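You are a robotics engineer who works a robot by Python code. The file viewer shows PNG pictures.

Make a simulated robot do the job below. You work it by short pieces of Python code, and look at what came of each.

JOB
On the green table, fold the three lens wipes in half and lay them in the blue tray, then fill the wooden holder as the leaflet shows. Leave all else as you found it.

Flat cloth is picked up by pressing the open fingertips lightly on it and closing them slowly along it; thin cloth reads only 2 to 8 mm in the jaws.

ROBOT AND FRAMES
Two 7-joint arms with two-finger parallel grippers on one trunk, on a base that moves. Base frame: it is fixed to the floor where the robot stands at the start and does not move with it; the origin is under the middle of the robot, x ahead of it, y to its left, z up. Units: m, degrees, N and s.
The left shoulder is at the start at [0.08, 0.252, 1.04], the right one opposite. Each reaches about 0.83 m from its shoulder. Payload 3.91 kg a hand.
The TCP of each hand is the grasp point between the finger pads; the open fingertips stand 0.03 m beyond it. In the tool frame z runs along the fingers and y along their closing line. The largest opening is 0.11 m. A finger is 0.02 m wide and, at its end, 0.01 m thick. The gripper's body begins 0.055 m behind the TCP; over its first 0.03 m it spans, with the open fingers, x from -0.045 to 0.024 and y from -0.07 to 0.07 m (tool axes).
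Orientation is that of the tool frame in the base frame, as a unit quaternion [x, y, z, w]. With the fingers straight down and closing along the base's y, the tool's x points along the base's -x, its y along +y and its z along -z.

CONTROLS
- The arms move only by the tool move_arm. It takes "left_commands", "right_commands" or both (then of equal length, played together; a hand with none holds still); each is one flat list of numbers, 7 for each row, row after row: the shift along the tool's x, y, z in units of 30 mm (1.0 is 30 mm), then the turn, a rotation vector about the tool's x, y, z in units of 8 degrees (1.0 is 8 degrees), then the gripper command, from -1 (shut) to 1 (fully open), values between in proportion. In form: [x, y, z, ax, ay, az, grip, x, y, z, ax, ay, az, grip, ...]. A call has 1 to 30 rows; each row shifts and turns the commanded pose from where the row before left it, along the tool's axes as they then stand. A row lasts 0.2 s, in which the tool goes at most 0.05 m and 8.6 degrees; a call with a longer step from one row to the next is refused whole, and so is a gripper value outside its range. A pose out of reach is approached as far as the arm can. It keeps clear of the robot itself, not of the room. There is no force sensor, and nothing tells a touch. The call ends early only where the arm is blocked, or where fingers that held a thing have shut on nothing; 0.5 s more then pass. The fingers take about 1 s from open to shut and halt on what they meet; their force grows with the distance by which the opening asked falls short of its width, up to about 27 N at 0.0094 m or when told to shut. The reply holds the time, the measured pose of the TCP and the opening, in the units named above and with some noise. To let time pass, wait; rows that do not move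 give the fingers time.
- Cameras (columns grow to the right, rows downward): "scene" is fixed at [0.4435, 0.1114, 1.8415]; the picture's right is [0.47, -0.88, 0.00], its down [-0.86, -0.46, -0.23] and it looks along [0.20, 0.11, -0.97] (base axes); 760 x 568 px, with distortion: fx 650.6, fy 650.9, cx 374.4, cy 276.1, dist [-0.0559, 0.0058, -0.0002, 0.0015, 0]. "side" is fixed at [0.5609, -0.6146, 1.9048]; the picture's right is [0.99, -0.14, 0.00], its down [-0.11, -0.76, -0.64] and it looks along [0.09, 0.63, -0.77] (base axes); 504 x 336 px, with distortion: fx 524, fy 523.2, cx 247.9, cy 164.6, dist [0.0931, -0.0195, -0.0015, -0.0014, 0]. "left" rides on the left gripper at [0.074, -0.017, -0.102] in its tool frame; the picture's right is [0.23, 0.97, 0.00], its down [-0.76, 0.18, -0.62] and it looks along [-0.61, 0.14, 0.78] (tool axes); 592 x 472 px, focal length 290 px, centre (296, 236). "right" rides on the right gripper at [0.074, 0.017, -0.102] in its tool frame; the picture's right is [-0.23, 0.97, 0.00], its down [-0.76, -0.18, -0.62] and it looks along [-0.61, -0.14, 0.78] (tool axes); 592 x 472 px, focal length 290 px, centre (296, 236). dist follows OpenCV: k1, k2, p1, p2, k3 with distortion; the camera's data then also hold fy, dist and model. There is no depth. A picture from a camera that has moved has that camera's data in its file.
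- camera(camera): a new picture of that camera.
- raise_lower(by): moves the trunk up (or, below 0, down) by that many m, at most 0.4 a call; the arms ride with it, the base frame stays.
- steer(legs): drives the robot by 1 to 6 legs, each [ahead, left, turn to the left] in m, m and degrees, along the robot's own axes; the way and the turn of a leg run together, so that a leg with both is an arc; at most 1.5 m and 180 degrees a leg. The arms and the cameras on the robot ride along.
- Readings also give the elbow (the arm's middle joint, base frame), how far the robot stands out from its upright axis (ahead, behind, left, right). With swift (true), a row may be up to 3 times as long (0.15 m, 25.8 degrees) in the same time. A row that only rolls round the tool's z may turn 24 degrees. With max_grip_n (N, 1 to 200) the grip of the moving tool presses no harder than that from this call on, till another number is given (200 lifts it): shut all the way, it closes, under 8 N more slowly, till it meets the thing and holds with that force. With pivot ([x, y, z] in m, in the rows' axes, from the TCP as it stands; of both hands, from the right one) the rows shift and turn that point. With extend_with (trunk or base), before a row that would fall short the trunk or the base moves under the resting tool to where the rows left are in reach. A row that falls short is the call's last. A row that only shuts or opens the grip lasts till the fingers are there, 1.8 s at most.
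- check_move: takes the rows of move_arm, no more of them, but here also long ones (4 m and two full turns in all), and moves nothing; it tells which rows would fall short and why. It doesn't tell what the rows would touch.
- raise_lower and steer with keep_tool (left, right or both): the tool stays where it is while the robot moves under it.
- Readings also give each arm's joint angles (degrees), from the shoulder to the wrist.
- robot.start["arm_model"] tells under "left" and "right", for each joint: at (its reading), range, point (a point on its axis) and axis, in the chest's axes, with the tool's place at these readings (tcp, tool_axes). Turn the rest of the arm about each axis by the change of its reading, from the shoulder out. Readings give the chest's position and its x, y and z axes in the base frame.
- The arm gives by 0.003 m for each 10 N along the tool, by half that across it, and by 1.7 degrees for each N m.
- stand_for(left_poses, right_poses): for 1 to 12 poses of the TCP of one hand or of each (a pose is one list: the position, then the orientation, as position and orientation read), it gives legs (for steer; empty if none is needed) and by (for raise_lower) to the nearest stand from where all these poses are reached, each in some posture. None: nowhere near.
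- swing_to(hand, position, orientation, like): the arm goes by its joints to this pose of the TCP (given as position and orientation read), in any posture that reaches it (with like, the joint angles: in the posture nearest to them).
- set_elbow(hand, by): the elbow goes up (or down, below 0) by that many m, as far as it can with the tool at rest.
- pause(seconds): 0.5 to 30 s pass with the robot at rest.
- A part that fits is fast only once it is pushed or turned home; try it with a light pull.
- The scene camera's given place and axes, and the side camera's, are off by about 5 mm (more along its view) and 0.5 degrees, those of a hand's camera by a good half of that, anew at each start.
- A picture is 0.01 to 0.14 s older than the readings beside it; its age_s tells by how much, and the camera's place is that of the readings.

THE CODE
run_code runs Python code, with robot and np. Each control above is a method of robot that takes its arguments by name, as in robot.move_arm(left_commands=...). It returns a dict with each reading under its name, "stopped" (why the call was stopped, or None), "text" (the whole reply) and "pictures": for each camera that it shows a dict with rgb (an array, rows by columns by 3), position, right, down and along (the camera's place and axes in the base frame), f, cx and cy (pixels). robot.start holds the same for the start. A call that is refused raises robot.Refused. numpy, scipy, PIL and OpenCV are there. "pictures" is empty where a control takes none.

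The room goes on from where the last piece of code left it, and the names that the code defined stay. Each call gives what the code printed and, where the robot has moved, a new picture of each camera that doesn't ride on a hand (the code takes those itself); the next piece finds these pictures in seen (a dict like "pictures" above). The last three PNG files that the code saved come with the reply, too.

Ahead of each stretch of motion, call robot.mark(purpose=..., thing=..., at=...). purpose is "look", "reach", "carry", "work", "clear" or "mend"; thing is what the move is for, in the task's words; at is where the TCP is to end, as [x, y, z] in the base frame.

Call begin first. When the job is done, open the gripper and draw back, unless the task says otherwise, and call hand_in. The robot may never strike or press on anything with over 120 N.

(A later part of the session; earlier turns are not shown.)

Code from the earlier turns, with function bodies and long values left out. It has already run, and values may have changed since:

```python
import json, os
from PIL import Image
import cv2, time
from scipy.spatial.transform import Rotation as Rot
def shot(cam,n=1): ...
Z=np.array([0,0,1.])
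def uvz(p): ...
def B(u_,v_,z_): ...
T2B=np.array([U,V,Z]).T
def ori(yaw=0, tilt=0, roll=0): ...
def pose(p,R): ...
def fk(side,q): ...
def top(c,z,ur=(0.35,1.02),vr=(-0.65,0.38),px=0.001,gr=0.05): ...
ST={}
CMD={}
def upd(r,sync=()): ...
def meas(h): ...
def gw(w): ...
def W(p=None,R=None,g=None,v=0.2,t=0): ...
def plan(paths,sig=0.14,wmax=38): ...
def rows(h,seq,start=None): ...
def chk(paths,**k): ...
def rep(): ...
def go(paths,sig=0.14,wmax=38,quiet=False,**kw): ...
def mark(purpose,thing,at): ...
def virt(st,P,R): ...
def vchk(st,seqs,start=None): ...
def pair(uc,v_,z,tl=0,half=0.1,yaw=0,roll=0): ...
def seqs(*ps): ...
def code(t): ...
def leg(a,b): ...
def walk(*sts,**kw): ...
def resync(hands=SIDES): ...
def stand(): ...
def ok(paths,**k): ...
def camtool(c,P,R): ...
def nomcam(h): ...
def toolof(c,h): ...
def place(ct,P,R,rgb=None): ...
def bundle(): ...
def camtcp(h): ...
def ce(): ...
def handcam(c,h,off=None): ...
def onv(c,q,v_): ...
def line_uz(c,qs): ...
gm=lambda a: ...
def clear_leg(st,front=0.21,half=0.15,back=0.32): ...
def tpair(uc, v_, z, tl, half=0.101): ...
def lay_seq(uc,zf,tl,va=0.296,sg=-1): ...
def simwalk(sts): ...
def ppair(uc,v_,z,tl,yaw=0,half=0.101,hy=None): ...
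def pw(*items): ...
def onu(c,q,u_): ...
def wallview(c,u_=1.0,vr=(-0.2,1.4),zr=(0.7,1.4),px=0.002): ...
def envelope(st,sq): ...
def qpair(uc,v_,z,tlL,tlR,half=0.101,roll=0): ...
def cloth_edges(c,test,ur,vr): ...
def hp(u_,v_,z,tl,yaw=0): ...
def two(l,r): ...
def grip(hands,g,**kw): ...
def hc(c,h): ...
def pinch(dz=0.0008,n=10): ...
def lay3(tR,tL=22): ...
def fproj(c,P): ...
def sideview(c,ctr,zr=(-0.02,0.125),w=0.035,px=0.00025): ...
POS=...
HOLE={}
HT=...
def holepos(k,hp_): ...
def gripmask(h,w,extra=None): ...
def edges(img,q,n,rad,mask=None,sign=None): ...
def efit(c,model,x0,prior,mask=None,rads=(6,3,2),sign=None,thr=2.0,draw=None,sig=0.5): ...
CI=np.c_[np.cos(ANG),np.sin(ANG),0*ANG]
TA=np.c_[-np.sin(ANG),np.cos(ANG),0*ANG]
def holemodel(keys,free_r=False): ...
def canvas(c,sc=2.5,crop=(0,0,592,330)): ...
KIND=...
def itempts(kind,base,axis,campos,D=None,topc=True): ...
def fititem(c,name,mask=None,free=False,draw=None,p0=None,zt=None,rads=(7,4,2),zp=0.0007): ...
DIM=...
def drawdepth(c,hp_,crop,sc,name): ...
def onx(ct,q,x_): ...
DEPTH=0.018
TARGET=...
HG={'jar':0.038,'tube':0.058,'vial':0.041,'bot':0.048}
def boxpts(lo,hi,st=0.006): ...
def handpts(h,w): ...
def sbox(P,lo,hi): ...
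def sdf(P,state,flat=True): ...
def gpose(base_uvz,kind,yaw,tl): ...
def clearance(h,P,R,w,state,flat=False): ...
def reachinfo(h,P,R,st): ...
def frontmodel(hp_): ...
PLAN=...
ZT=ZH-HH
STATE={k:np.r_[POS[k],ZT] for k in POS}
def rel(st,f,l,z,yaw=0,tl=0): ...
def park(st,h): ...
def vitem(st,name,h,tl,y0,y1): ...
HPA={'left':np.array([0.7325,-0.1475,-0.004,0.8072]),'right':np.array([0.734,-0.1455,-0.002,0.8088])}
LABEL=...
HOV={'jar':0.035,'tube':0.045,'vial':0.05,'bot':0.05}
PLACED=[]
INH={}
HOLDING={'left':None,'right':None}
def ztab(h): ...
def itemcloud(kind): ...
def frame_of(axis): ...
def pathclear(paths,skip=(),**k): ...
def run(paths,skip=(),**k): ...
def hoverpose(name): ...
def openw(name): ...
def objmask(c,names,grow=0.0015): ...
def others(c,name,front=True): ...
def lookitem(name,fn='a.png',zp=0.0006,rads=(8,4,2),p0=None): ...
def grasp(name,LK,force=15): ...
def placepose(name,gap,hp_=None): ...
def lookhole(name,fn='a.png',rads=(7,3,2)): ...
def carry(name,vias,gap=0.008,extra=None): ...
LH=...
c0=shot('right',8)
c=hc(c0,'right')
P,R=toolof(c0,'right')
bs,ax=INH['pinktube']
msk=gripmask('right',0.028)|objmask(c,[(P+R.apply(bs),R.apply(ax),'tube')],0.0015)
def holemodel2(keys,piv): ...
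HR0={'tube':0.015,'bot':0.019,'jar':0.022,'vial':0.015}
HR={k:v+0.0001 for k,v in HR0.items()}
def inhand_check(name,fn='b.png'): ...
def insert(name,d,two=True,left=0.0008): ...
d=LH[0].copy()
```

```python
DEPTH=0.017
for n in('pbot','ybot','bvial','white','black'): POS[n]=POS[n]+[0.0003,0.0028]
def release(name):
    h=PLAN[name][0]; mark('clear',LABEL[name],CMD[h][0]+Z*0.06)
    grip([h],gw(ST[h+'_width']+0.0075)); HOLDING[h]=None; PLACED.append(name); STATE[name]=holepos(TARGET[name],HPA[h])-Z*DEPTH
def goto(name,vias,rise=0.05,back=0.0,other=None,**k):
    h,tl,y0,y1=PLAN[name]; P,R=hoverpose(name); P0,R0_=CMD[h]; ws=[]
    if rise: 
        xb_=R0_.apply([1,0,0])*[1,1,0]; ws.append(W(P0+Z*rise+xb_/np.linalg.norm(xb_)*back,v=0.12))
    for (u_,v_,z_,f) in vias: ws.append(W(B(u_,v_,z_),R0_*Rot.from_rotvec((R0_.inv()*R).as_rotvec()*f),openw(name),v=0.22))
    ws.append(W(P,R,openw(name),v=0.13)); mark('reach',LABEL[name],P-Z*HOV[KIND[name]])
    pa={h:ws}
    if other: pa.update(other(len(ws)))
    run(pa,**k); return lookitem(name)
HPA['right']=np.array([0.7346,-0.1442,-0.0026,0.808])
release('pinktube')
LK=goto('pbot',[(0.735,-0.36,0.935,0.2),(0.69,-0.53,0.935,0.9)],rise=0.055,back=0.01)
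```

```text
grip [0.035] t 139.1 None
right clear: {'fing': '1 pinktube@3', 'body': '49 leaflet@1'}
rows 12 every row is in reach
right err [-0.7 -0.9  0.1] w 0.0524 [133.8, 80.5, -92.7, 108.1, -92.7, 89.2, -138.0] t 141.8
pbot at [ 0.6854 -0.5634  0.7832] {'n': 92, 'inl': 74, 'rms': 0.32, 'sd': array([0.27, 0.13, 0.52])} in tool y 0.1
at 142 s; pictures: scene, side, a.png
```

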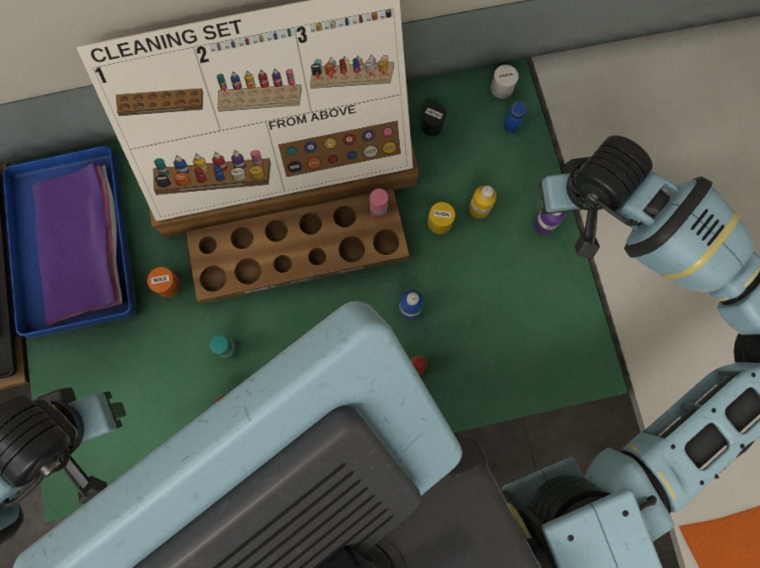

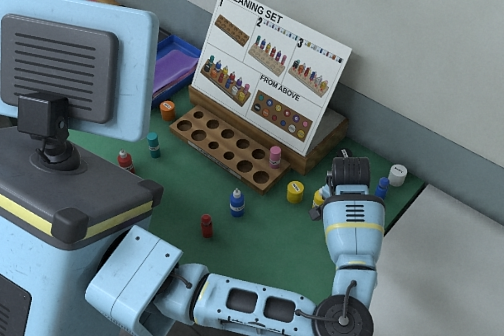

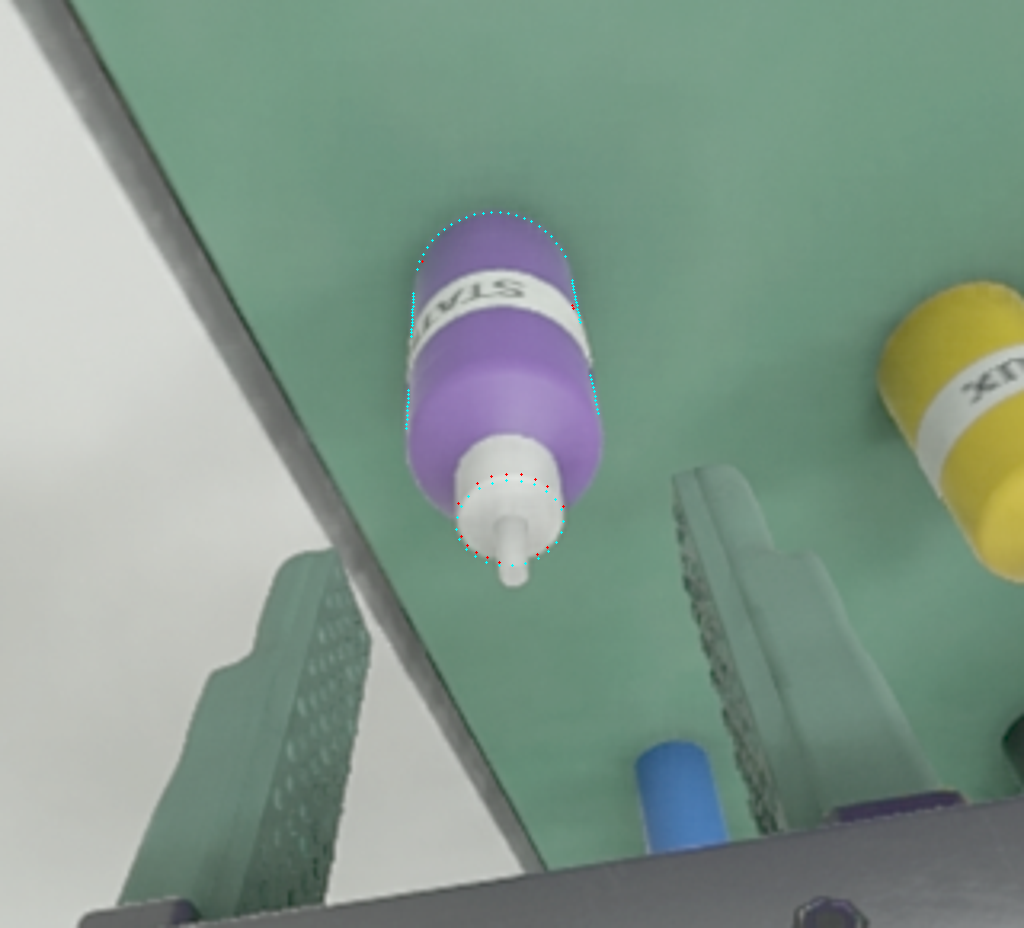

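```python
c0=shot('right',6); c=hc(c0,'right')
fr=fititem(c,'pbot',gripmask('right',0.053),True,None,zt=0.7836,p0=LK[0][:2],rads=(4,3,2)); print(fr)
DIM['bot'].update(h=float(fr[0][5]),rt=float(fr[0][4]),r=0.01815)
LK=lookitem('pbot',p0=LK[0][:2],rads=(4,3,2))
PLAN['pbot']=('right',10,-5,-22)
c=grasp('pbot',LK)
LH=carry('pbot',[(0.682,-0.558,0.82,0,0.13),(0.668,-0.47,0.84,0.2,0.2),(0.675,-0.33,0.84,0.7,0.2),(0.705,-0.24,0.84,1,0.18),(0.757,-0.2315,0.835,1,0.14)])
```

```text
(array([ 0.6854, -0.5634,  0.7836,  0.0181,  0.0091,  0.0822]), {'n': 91, 'inl': 87, 'rms': 0.29, 'sd': array([0.32, 0.14, 0.3 , 0.17, 0.18, 0.51])})
pbot at [ 0.6855 -0.5634  0.7836] {'n': 90, 'inl': 86, 'rms': 0.29, 'sd': array([0.26, 0.12, 0.45])} in tool y 0.1
right clear: {'fing': '8 pbot@5', 'body': '29 pbot@6'}
rows 6 every row is in reach
right err [ 0.1 -0.6 -0.1] w 0.0524 [131.7, 80.6, -99.2, 108.5, -95.9, 81.3, -137.2] t 143.4
grip [0.035] t 144.7 None
held at [ 0.6853 -0.5632  0.7841] {'n': 71, 'inl': 64, 'rms': 0.36, 'sd': array([0.29, 0.16, 0.41])} moved [-0.1  0.2  0.5] in hand [ 9.9267 -0.1501 71.8851] axis [-0.1747 -0.0003 -0.9846] err [-0.2 -0.6  0. ]
right clear: {'fing': '13 pinktube@15', 'body': '36 leaflet@16', 'item': '13 leaflet@16'}
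rows 16 every row is in reach
right err [-0.4 -0.2 -0.4] w 0.035 [131.0, 26.7, -95.8, 83.6, -93.2, 87.9, -91.7] t 148.2
holder [ 0.7346 -0.1438 -0.0033  0.8074] {'n': 194, 'inl': 194, 'rms': 0.28, 'sd': array([0.11, 0.08, 1.05, 0.18])}
item shift mm [-0.39  0.17  0.01] tilt deg [ 0.21 -0.27] {'n': 70, 'inl': 62, 'rms': 0.27, 'sd': array([0.29, 0.14, 0.3 , 4.74, 2.87])}
hole - bottom mm [ 0.63 -0.13 -7.88]
at 148 s; pictures: scene, side, b.png, a.png
```

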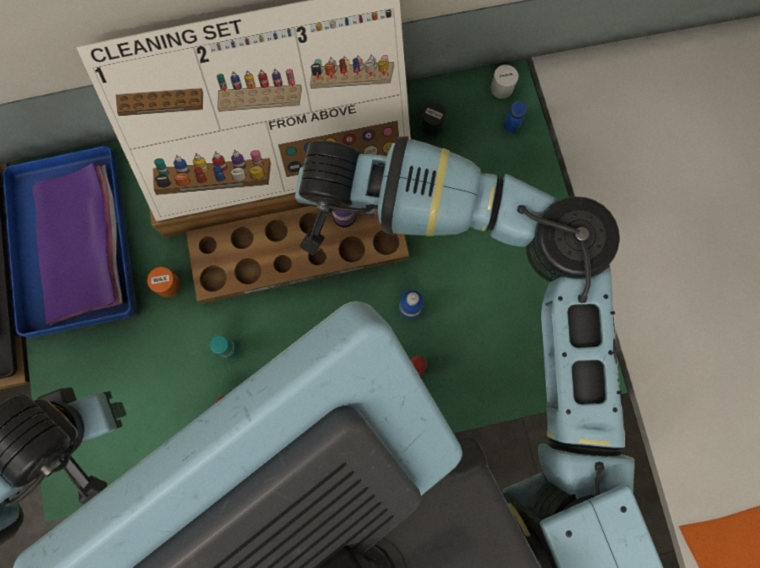

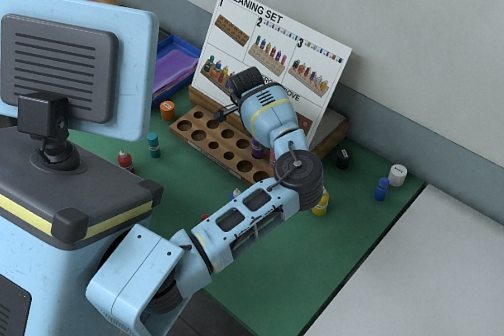

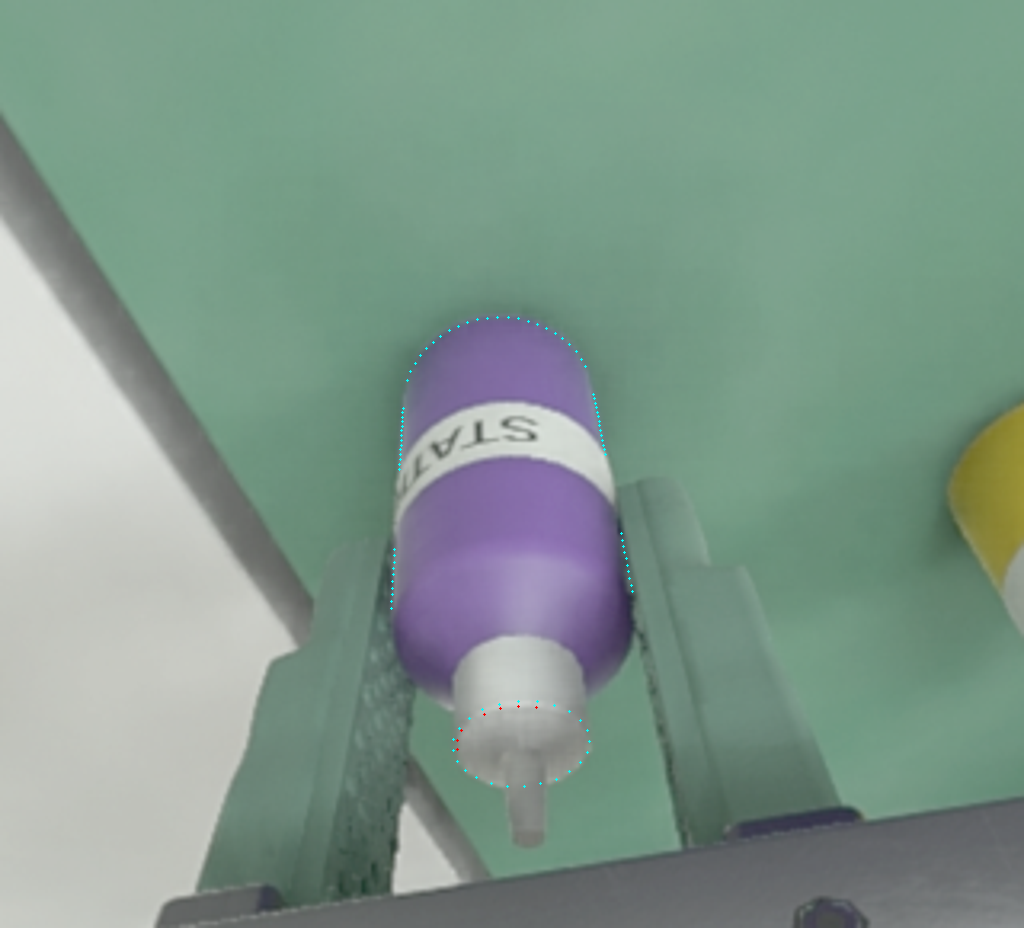

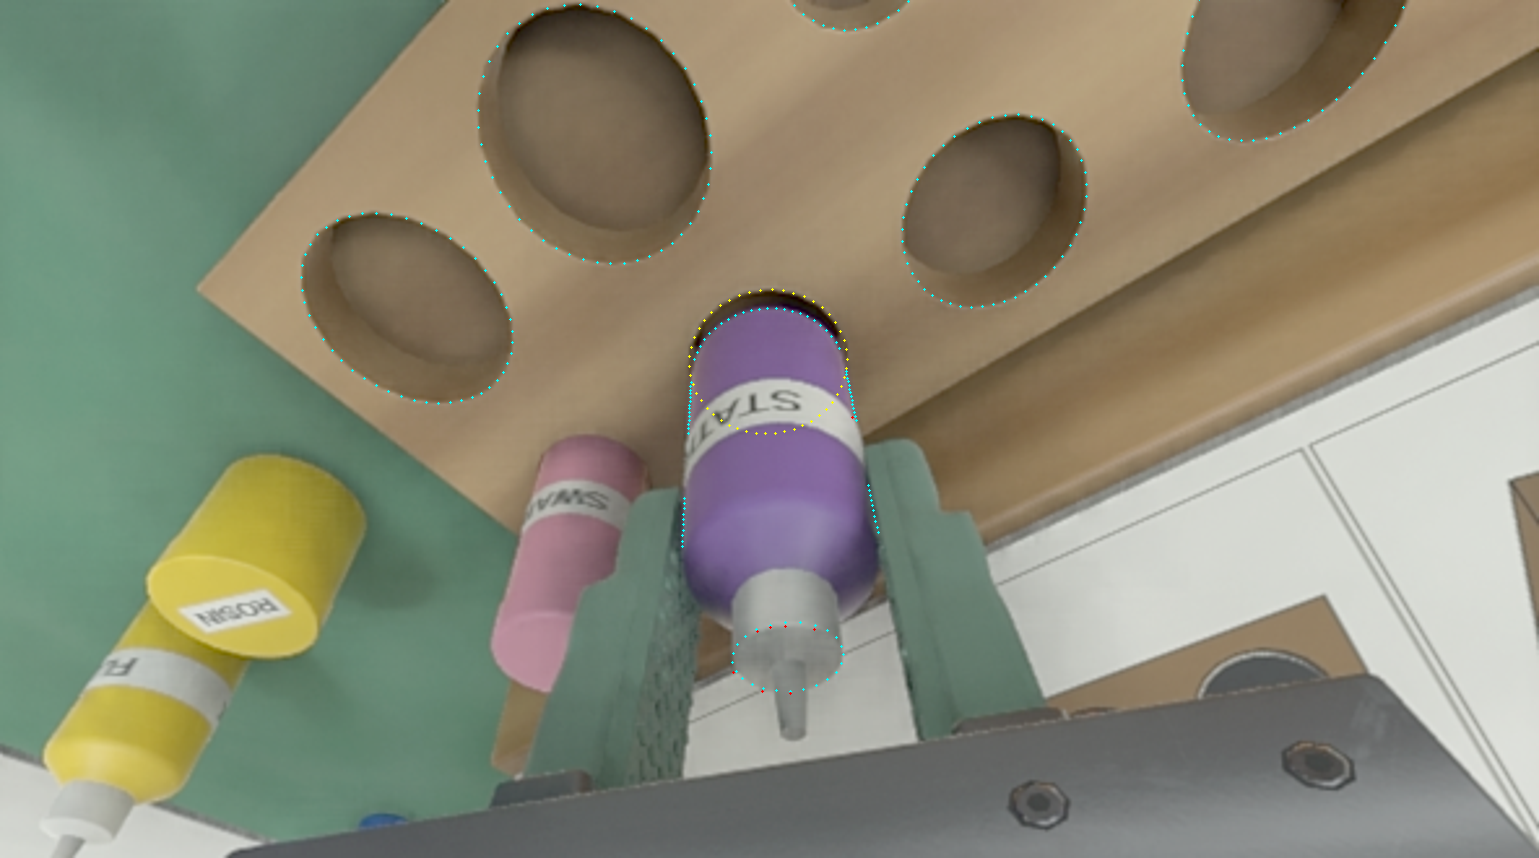

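```python
HPA['right']=np.array([0.7346,-0.144,-0.003,0.8076])
d=LH[0].copy(); d[0]=0.00035; d[1]=0.0
insert('pbot',d)
```

```text
lag mm [ 0.1 -0.   1.1]
lag mm [0.2 0.  1.3]
bottom at [ 0.7636 -0.2311  0.7926] t 150.6
at 151 s; pictures: scene, side, b.png
```

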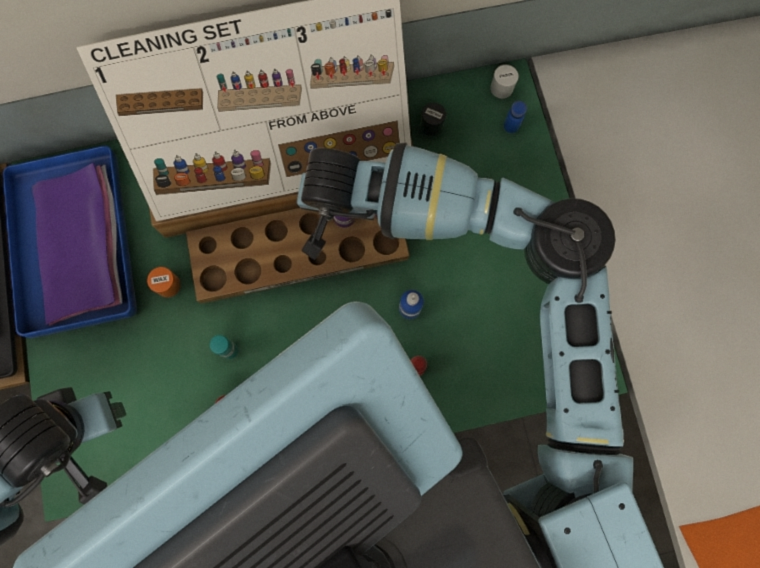

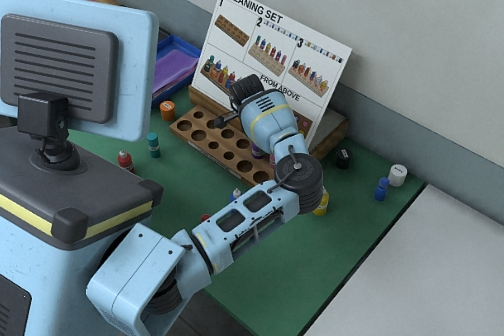

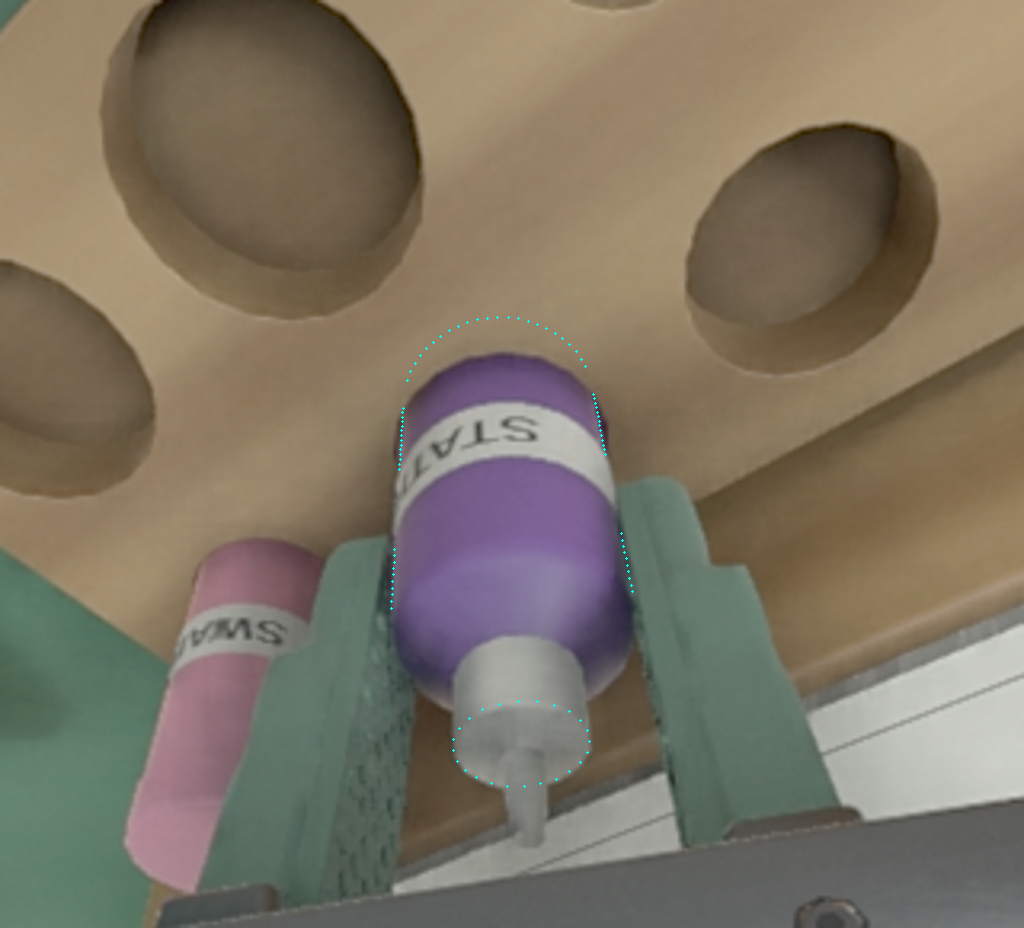

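```python
import inspect
def insert(name,d,two=True,left=0.0):
    h=PLAN[name][0]; P0=CMD[h][0].copy(); e0=meas(h)[0]-P0; xy=B(d[0],d[1],0); gap=-d[2]
    mark('carry',LABEL[name],P0+xy-Z*(gap+DEPTH-left))
    ws=[W(P0+xy-Z*(gap-0.005),v=0.02,t=0.25),W(P0+xy-Z*(gap+0.006),v=0.025)]; last=W(P0+xy-Z*(gap+DEPTH-left),v=0.035)
    go({h:ws+([] if two else [last])},sig=0.1,quiet=True)
    e=uvz(meas(h)[0]-CMD[h][0]-e0)*1000; print('lag mm',e.round(1))
    if e[2]>(2.4 if two else 3.5): inhand_check(name); raise RuntimeError('blocked at the rim')
    if two:
        go({h:[last]},sig=0.08,quiet=True); e=uvz(meas(h)[0]-CMD[h][0]-e0)*1000; print('lag mm',e.round(1))
    print('bottom at',inhand_check(name),'t',ST['time'])
def grasp(name,LK,force=15):
    h,tl,y0,y1=PLAN[name]; k=KIND[name]; x_,info,(P,R)=LK
    assert info['inl']>40 and info['inl']>0.7*info['n'] and np.linalg.norm(x_[:2]-POS[name])<0.007
    STATE[name]=np.r_[x_[:2],ZT]
    Pd,_=gpose(np.r_[x_[:2],ztab(h)],k,y0,tl); d=Pd-P; tgt=CMD[h][0]+d
    mark('reach',LABEL[name],tgt)
    run({h:[W(CMD[h][0]+d*[1,1,0.35],v=0.07),W(tgt,v=0.08)]},sig=0.12)
    grip([h],-1,max_grip_n=force); HOLDING[h]=name
    assert abs(ST[h+'_width']-2*DIM[k]['r'])<0.004
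    c0=shot(h,5); c=hc(c0,h); cv_=canvas(c,3.2,(140,20,460,310))
    y_,inf=fititem(c,name,gripmask(h,ST[h+'_width'])|others(c,name),False,cv_,zt=ztab(h),p0=x_[:2],rads=(5,3,2),zp=0.0002)
    P,R=toolof(c0,h); INH[name]=(R.inv().apply(B(*y_)-P),R.inv().apply(Z))
    print('held at',y_,inf,'moved',((y_-x_)*1000).round(1),'in hand',INH[name][0]*1000,'err',(uvz(meas(h)[0]-CMD[h][0])*1000).round(1)); Image.fromarray(cv_[0]).save('b.png')
    return c
def glide(h,P,R,g,lift=0.03):
    # the other hand flows to a pose over the same legs
    def f(n):
        P0,R0_=CMD[h]; fr=np.r_[0.05,np.linspace(0.05,1,n)[1:]]; o=[]
        for i,a in enumerate(fr):
            b=min(1,a*1.25) if i<n-1 else 1; p=P0+(P-P0)*b; p[2]=max(P0[2]+(P[2]-P0[2])*a,P[2]+lift) if i<n-1 else P[2]
            o.append(W(p,R0_*Rot.from_rotvec((R0_.inv()*R).as_rotvec()*b),g if i else None,v=0.22 if i<n-1 else 0.13))
        return {h:o}
    return f
release('pbot')
PLAN['ybot']=('right',10,-10,0)
LKy=goto('ybot',[(0.725,-0.29,0.945,0.3),(0.73,-0.44,0.94,0.9)],rise=0.07,back=0.015,other=glide('left',*hoverpose('rbot'),openw('rbot')))
os.replace('a.png','c.png')
LK=lookitem('rbot')
```

```text
grip [0.0429] t 151.2 None
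right clear: {'fing': '2 pbot@1', 'body': '25 leaflet@1'}
left clear: {'fing': '14 rbot@10', 'body': '78 rbot@12'}
rows 12 every row is in reach
right err [-0.7 -0.8  0.6] w 0.054 [134.2, 62.5, -95.4, 101.6, -92.8, 87.9, -121.6] t 154.0
left err [-0.  -0.3  0.1] w 0.054 [143.0, 37.2, -99.3, 134.8, -86.9, 80.6, -92.4] t 154.0
ybot at [ 0.7367 -0.4611  0.7838] {'n': 94, 'inl': 92, 'rms': 0.23, 'sd': array([0.26, 0.13, 0.46])} in tool y -0.1
rbot at [0.493  0.004  0.7827] {'n': 90, 'inl': 83, 'rms': 0.34, 'sd': array([0.26, 0.13, 0.44])} in tool y 4.9
at 154 s; pictures: scene, side, c.png, a.png
```

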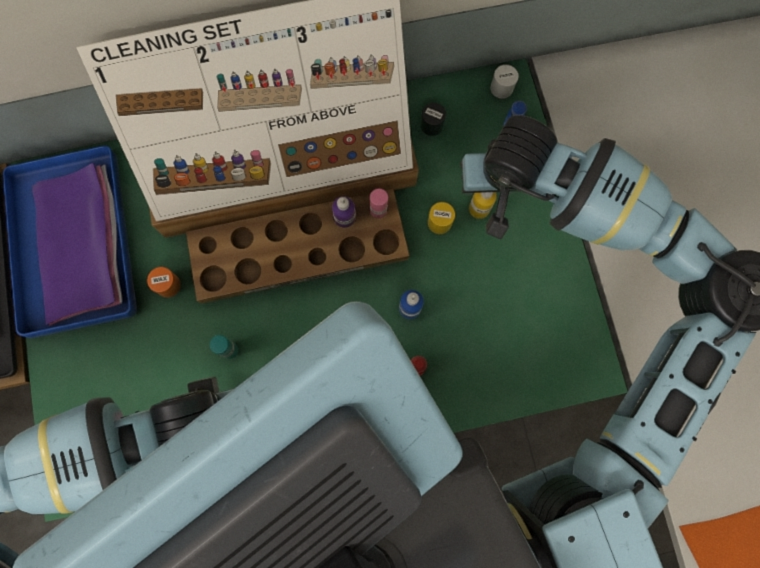

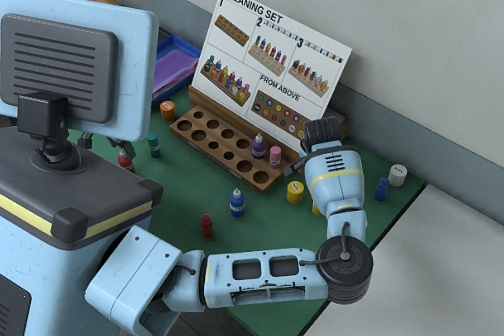

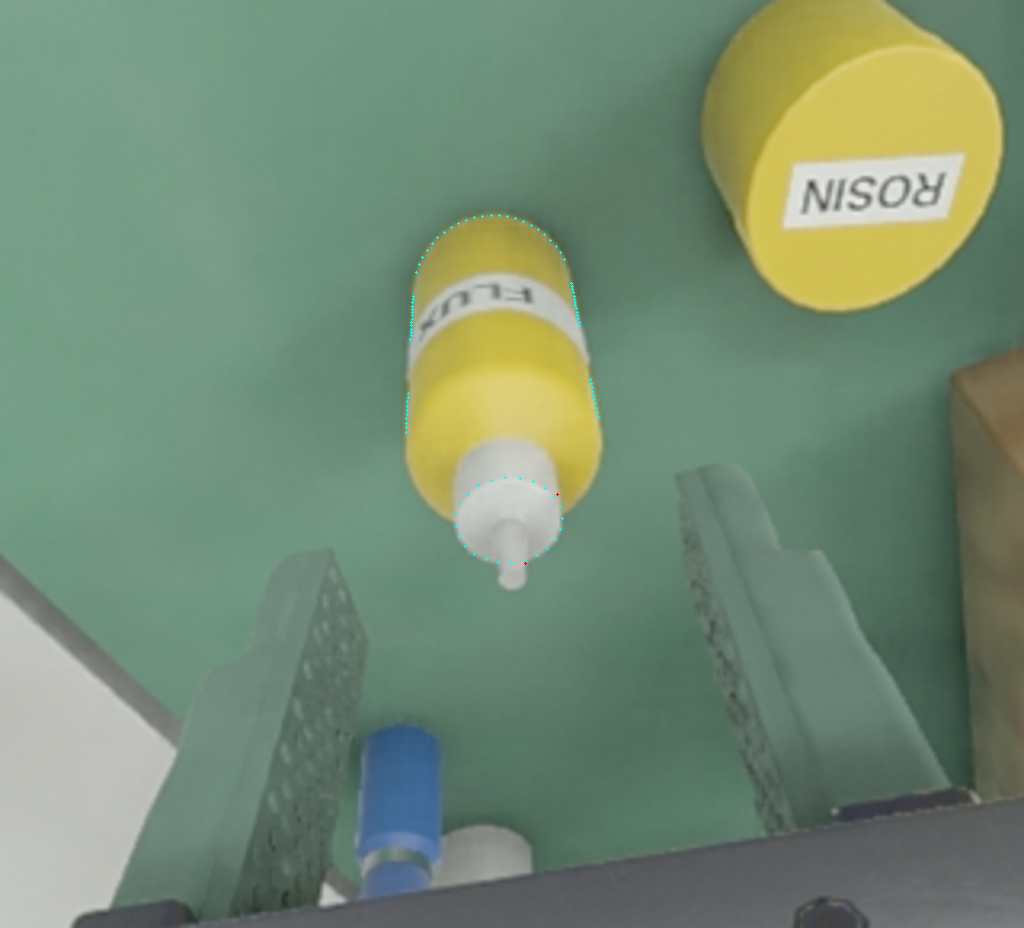

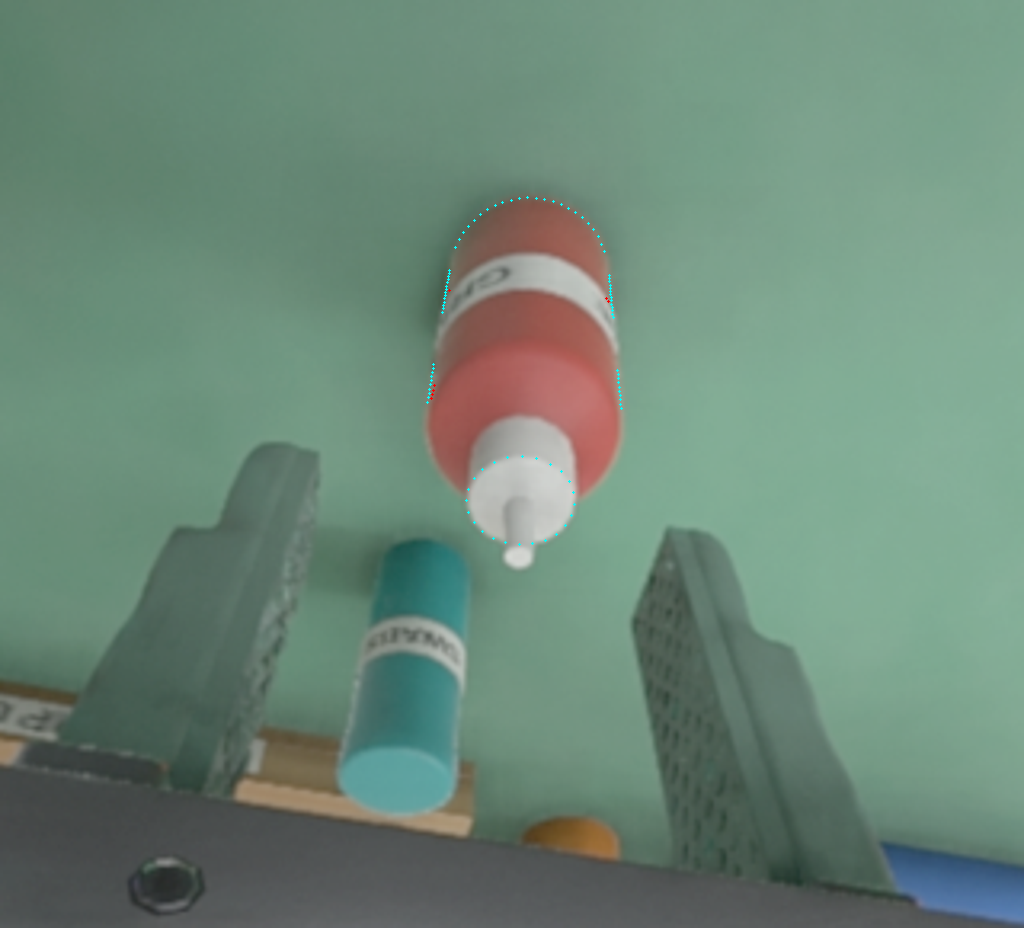

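```python
PLAN['rbot']=('left',10,0,-22)
c=grasp('rbot',LK)
LH=carry('rbot',[(0.496,-0.003,0.815,0,0.12),(0.545,-0.08,0.84,0.3,0.2),(0.69,-0.168,0.84,0.9,0.2),(0.756,-0.176,0.835,1,0.14)])
```

```text
left clear: {'fing': '8 rbot@6', 'body': '28 rbot@6'}
rows 6 every row is in reach
left err [0.3 0.3 0.1] w 0.054 [136.9, 37.5, -103.8, 135.6, -96.4, 78.3, -90.8] t 155.6
grip [0.035] t 157.0 None
held at [0.493  0.0039 0.7829] {'n': 67, 'inl': 56, 'rms': 0.23, 'sd': array([0.19, 0.11, 0.19])} moved [-0.  -0.1  0.2] in hand [ 9.8143 -0.4359 72.1221] err [0.4 0.3 0.1]
left clear: {'fing': '7 pbot@14', 'body': '37 leaflet@14', 'item': '14 leaflet@14'}
rows 14 every row is in reach
left err [0.6 0.9 0.4] w 0.035 [129.6, -10.4, -95.6, 47.1, -85.2, 80.3, -153.6] t 160.1
holder [ 0.733  -0.1473 -0.006   0.8071] {'n': 288, 'inl': 281, 'rms': 0.34, 'sd': array([0.07, 0.07, 0.61, 0.14])}
item shift mm [-0.41  0.09  0.07] tilt deg [0.38 0.15] {'n': 71, 'inl': 64, 'rms': 0.32, 'sd': array([0.3 , 0.15, 0.31, 5.06, 2.86])}
hole - bottom mm [ 0.11 -0.43 -8.65]
at 160 s; pictures: scene, side, b.png, a.png
```

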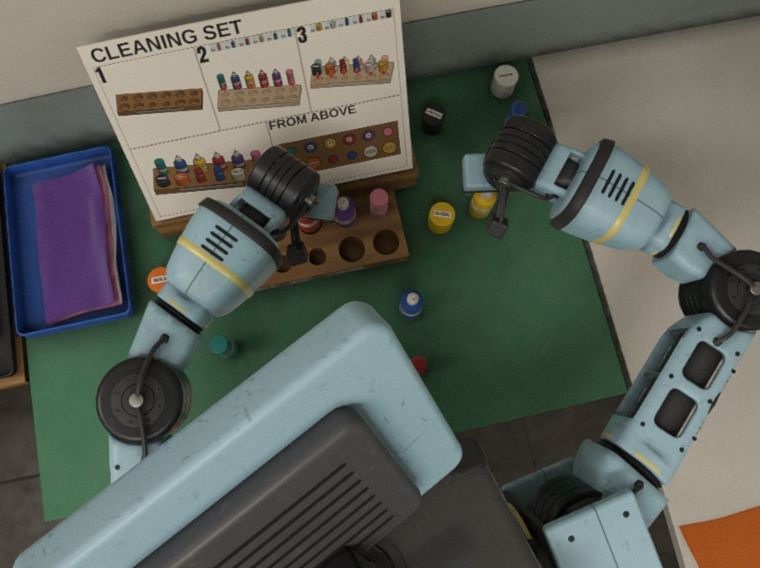

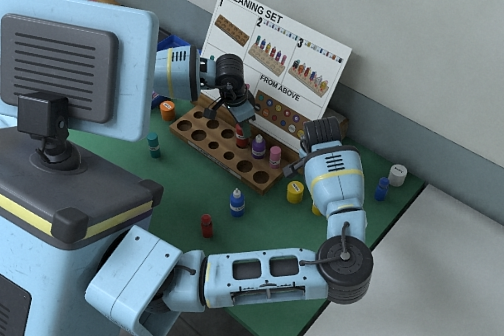

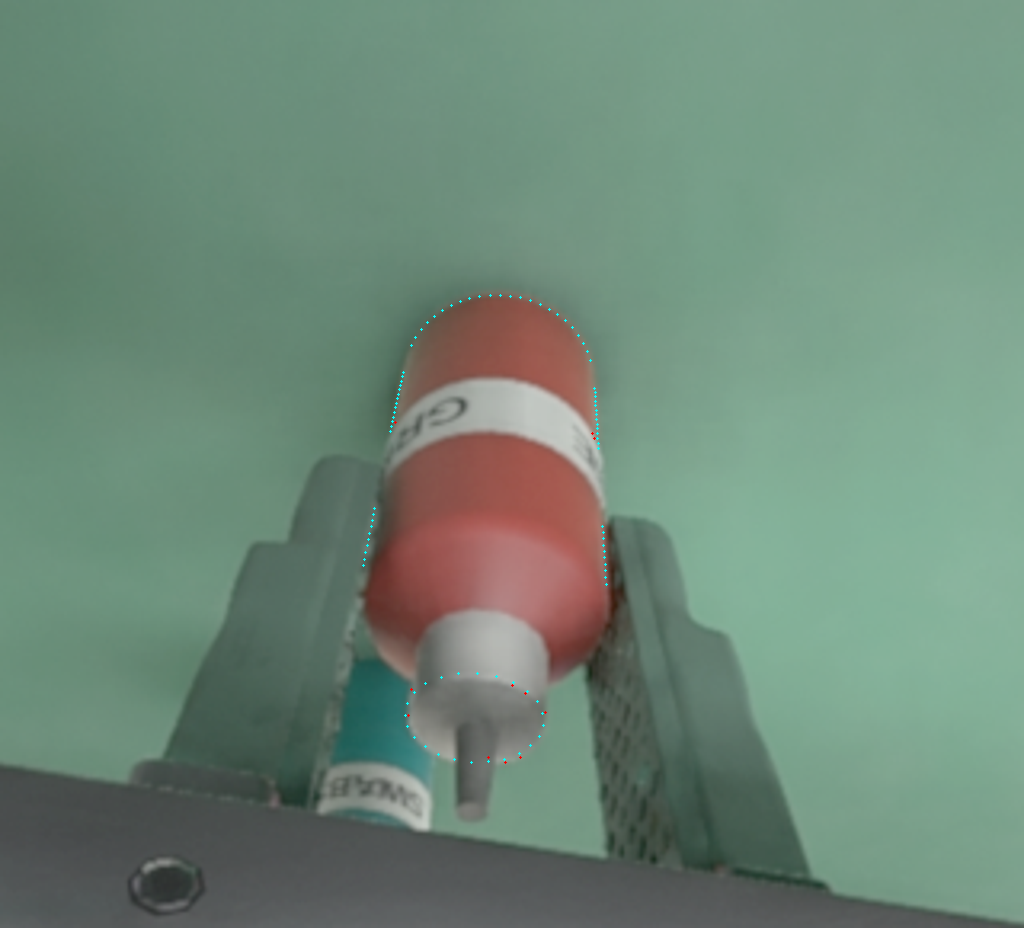

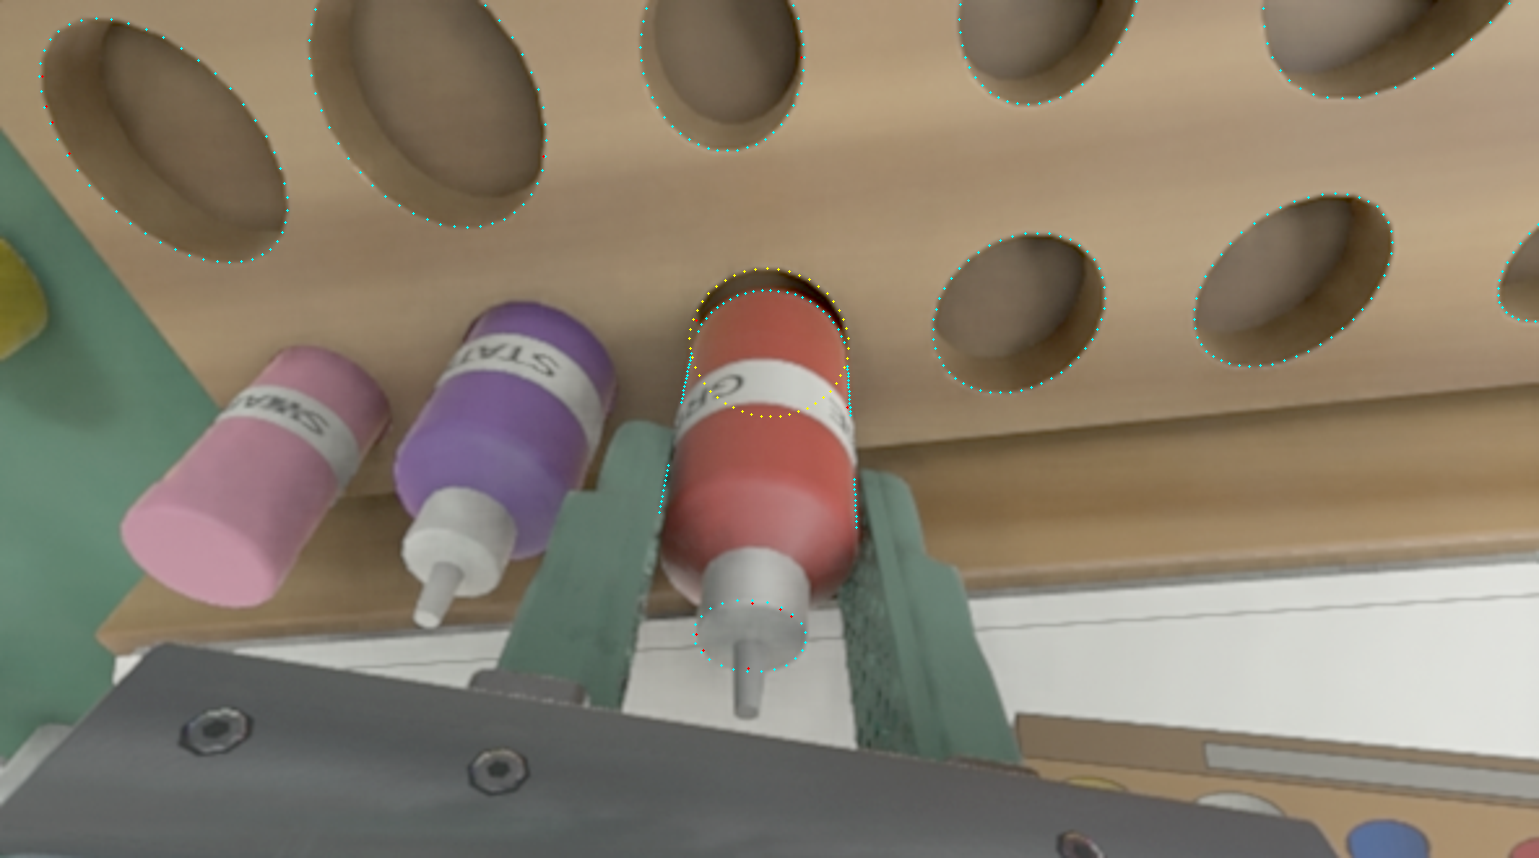

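```python
d=LH[0].copy(); d[0]=-0.0001
insert('rbot',d)
HPA['left']=np.array([0.7328,-0.1474,-0.005,0.8071])
release('rbot')
POS['teal']=POS['teal']+[0,0.001]; PLAN['teal']=('left',10,-8,-10)
LK=goto('teal',[(0.70,-0.13,0.935,0.3),(0.60,-0.02,0.925,0.9)],rise=0.07,back=0.015)
```

```text
lag mm [-0.3 -0.4  0.4]
lag mm [-0.3 -0.5  2.7]
bottom at [ 0.7621 -0.1768  0.7926] t 162.5
grip [0.0422] t 163.1 None
left clear: {'fing': '2 rbot@1', 'body': '25 leaflet@1'}
rows 12 every row is in reach
left err [0.4 0.3 1.2] w 0.0456 [138.7, 33.1, -98.9, 115.7, -87.6, 79.9, -115.0] t 165.9
teal at [ 0.5866 -0.0044  0.7828] {'n': 119, 'inl': 99, 'rms': 0.36, 'sd': array([0.28, 0.14, 0.45])} in tool y -1.2
at 166 s; pictures: scene, side, b.png, a.png
```

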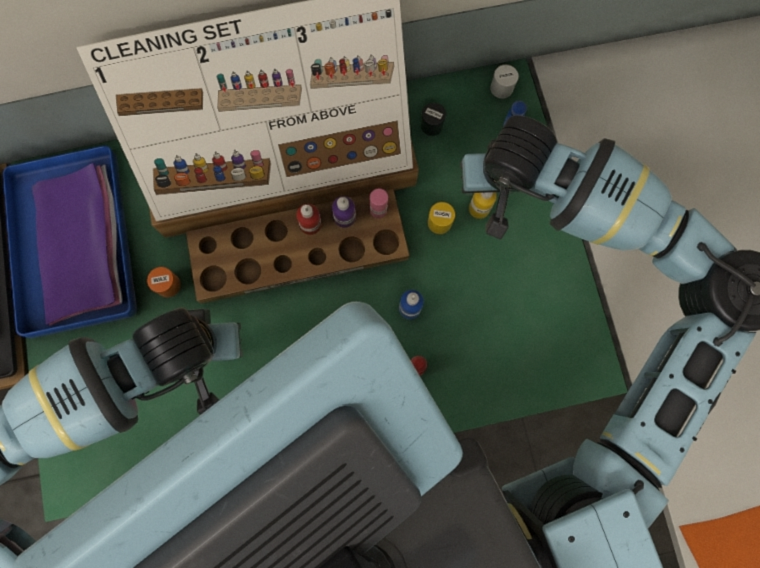

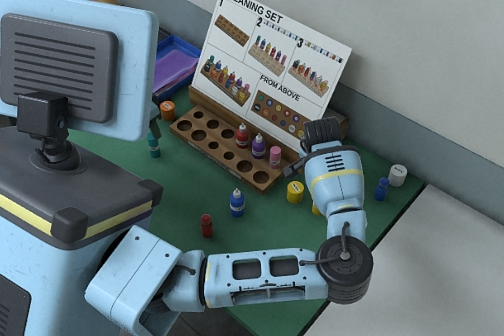

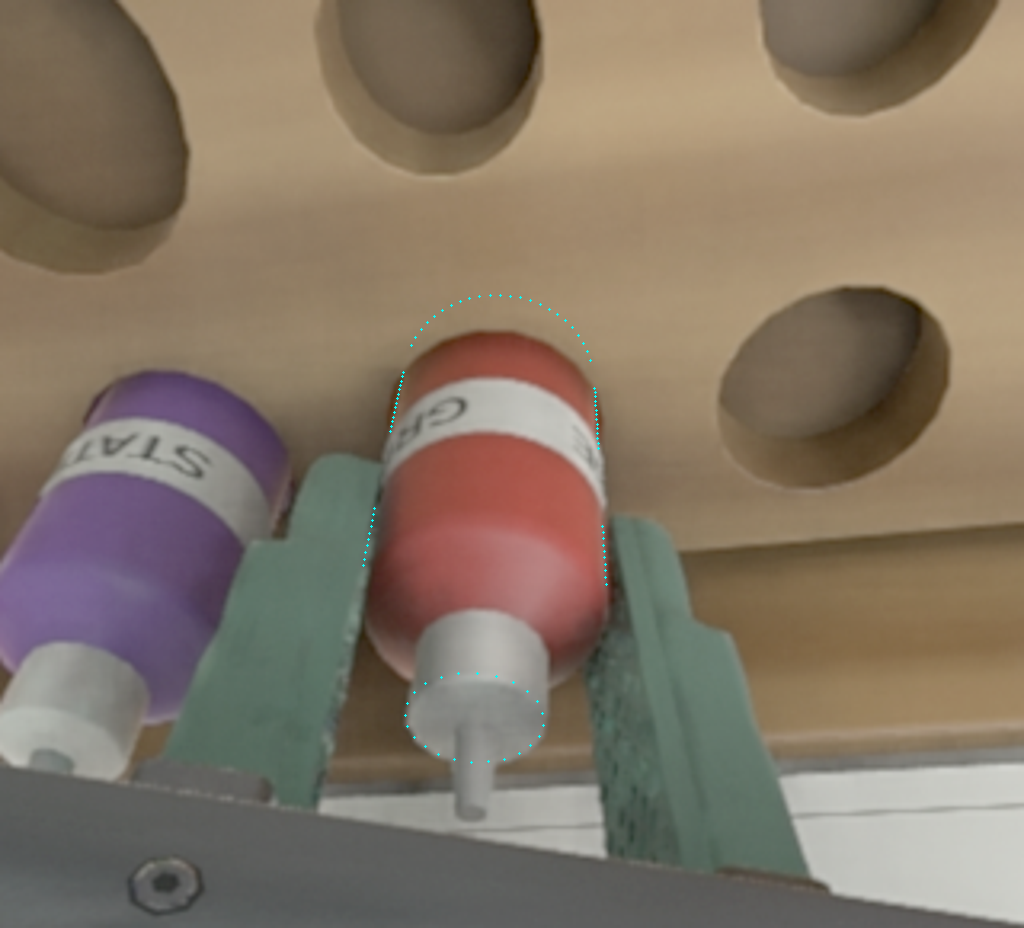

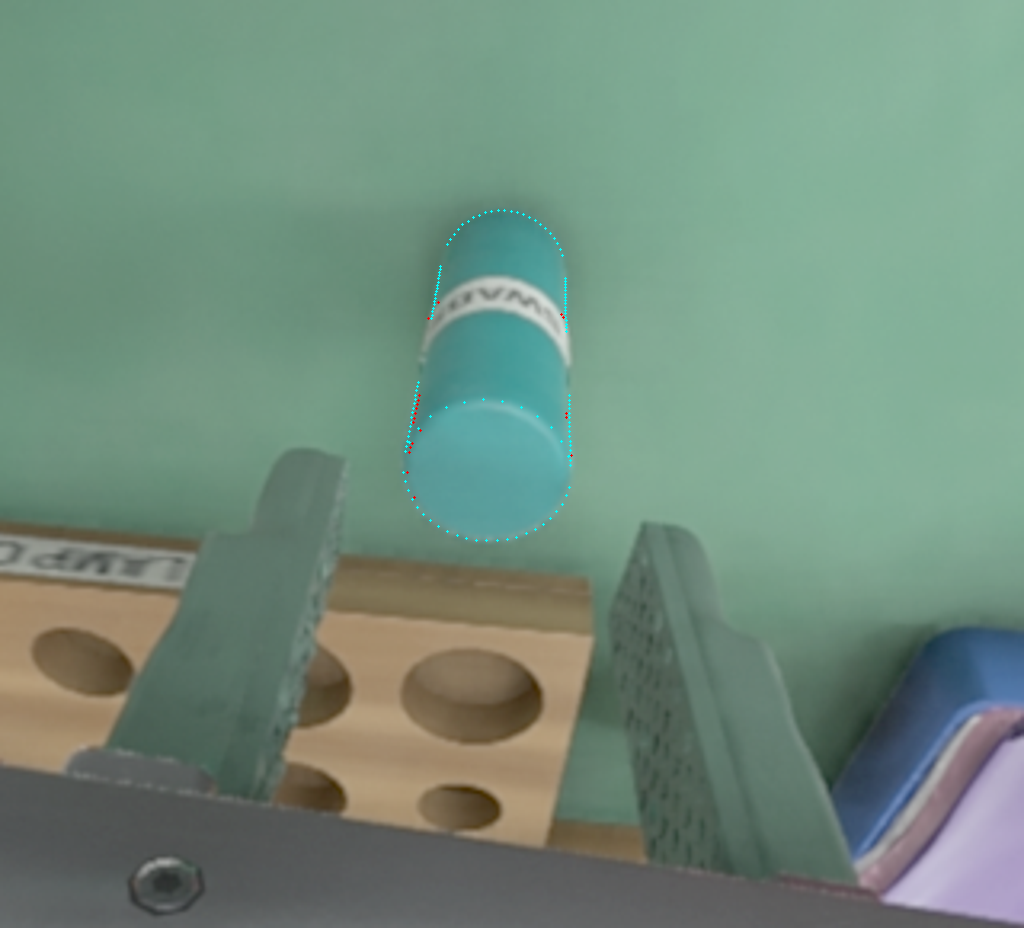

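```python
print(PLAN); print(POS); print(STATE); print(LK); print(LKy)
rep()
```

```text
{'pinktube': ('right', 12, 0, 0), 'pbot': ('right', 10, -5, -22), 'rbot': ('left', 10, 0, -22), 'ybot': ('right', 10, -10, 0), 'bbot': ('right', 12, 45, 10), 'teal': ('left', 10, -8, -10), 'bvial': ('right', 22, -5, -5), 'white': ('right', 31, -8, -3), 'yjar': ('right', 12, 25, 40), 'rvial': ('right', 3, -10, -5), 'black': ('right', -30, -122, -140), 'orange': ('left', 12, -15, -42)}
{'white': array([ 0.9499, -0.5574]), 'black': array([ 0.9049, -0.4169]), 'yjar': array([ 0.726 , -0.3905]), 'pinktube': array([ 0.7774, -0.565 ]), 'bvial': array([ 0.8753, -0.5562]), 'rvial': array([ 0.4935, -0.294 ]), 'teal': array([ 0.586 , -0.0035]), 'ybot': array([ 0.7358, -0.4602]), 'pbot': array([ 0.685 , -0.5627]), 'bbot': array([ 0.591, -0.307]), 'rbot': array([ 0.4925, -0.0005]), 'orange': array([0.7155, 0.0793])}
{'white': array([ 0.9496, -0.5602,  0.7833]), 'black': array([ 0.9046, -0.4197,  0.7833]), 'yjar': array([ 0.726 , -0.3905,  0.7833]), 'pinktube': array([ 0.7632, -0.2893,  0.791 ]), 'bvial': array([ 0.875 , -0.559 ,  0.7833]), 'rvial': array([ 0.4935, -0.294 ,  0.7833]), 'teal': array([ 0.586 , -0.0045,  0.7833]), 'ybot': array([ 0.7355, -0.463 ,  0.7833]), 'pbot': array([ 0.7633, -0.2311,  0.7906]), 'bbot': array([ 0.591 , -0.307 ,  0.7833]), 'rbot': array([ 0.7617, -0.1765,  0.7901]), 'orange': array([0.7155, 0.0793, 0.7833])}
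(array([ 0.5866, -0.0044,  0.7828]), {'n': 119, 'inl': 99, 'rms': 0.36, 'sd': array([0.28, 0.14, 0.45])}, (array([0.4443, 0.378 , 0.9048]), Rotation.from_matrix(array([[-0.8281, -0.5418,  0.1437],
                            [-0.5338,  0.8405,  0.0928],
                            [-0.1711,  0.0002, -0.9853]]))))
(array([ 0.7367, -0.4611,  0.7838]), {'n': 94, 'inl': 92, 'rms': 0.23, 'sd': array([0.26, 0.13, 0.46])}, (array([0.8549, 0.1276, 0.9068]), Rotation.from_matrix(array([[-0.8479, -0.5087,  0.1496],
                            [-0.5006,  0.861 ,  0.09  ],
                            [-0.1746,  0.0014, -0.9846]]))))
left [ 0.5833 -0.0028  0.9047] err mm [0.4 0.3 1.2] rot [-0.   0.1  0.1] w 0.0456 [138.7, 33.1, -98.9, 115.7, -87.6, 79.9, -115.0] elb [0.43 0.28 1.12]
right [ 0.7321 -0.4601  0.906 ] err mm [-0.6 -0.5 -0. ] rot [ 0.  0. -0.] w 0.054 [134.1, 62.4, -95.4, 101.6, -92.9, 87.8, -121.5] elb [ 0.47 -0.66  1.07]
t 165.9 stand [ 0.1314 -0.1794  9.4087] chest [0.2582, -0.0021, 1.0543]
at 166 s; pictures: none, as the robot has not moved
```

```python
c=grasp('teal',LK)
```

```text
left clear: {'fing': '8 teal@5', 'body': '50 teal@5'}
rows 5 every row is in reach
left err [ 0.1 -0.2  0.8] w 0.0456 [134.0, 32.5, -101.7, 116.2, -93.7, 76.7, -113.1] t 167.1
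grip [0.0281] t 168.4 None
held at [ 0.5865 -0.0049  0.783 ] {'n': 76, 'inl': 66, 'rms': 0.38, 'sd': array([0.2 , 0.15, 0.19])} moved [-0.1 -0.5  0.2] in hand [ 9.526  -0.0488 74.7254] err [ 0.2 -0.1  0.7]
at 168 s; pictures: scene, side, b.png
```

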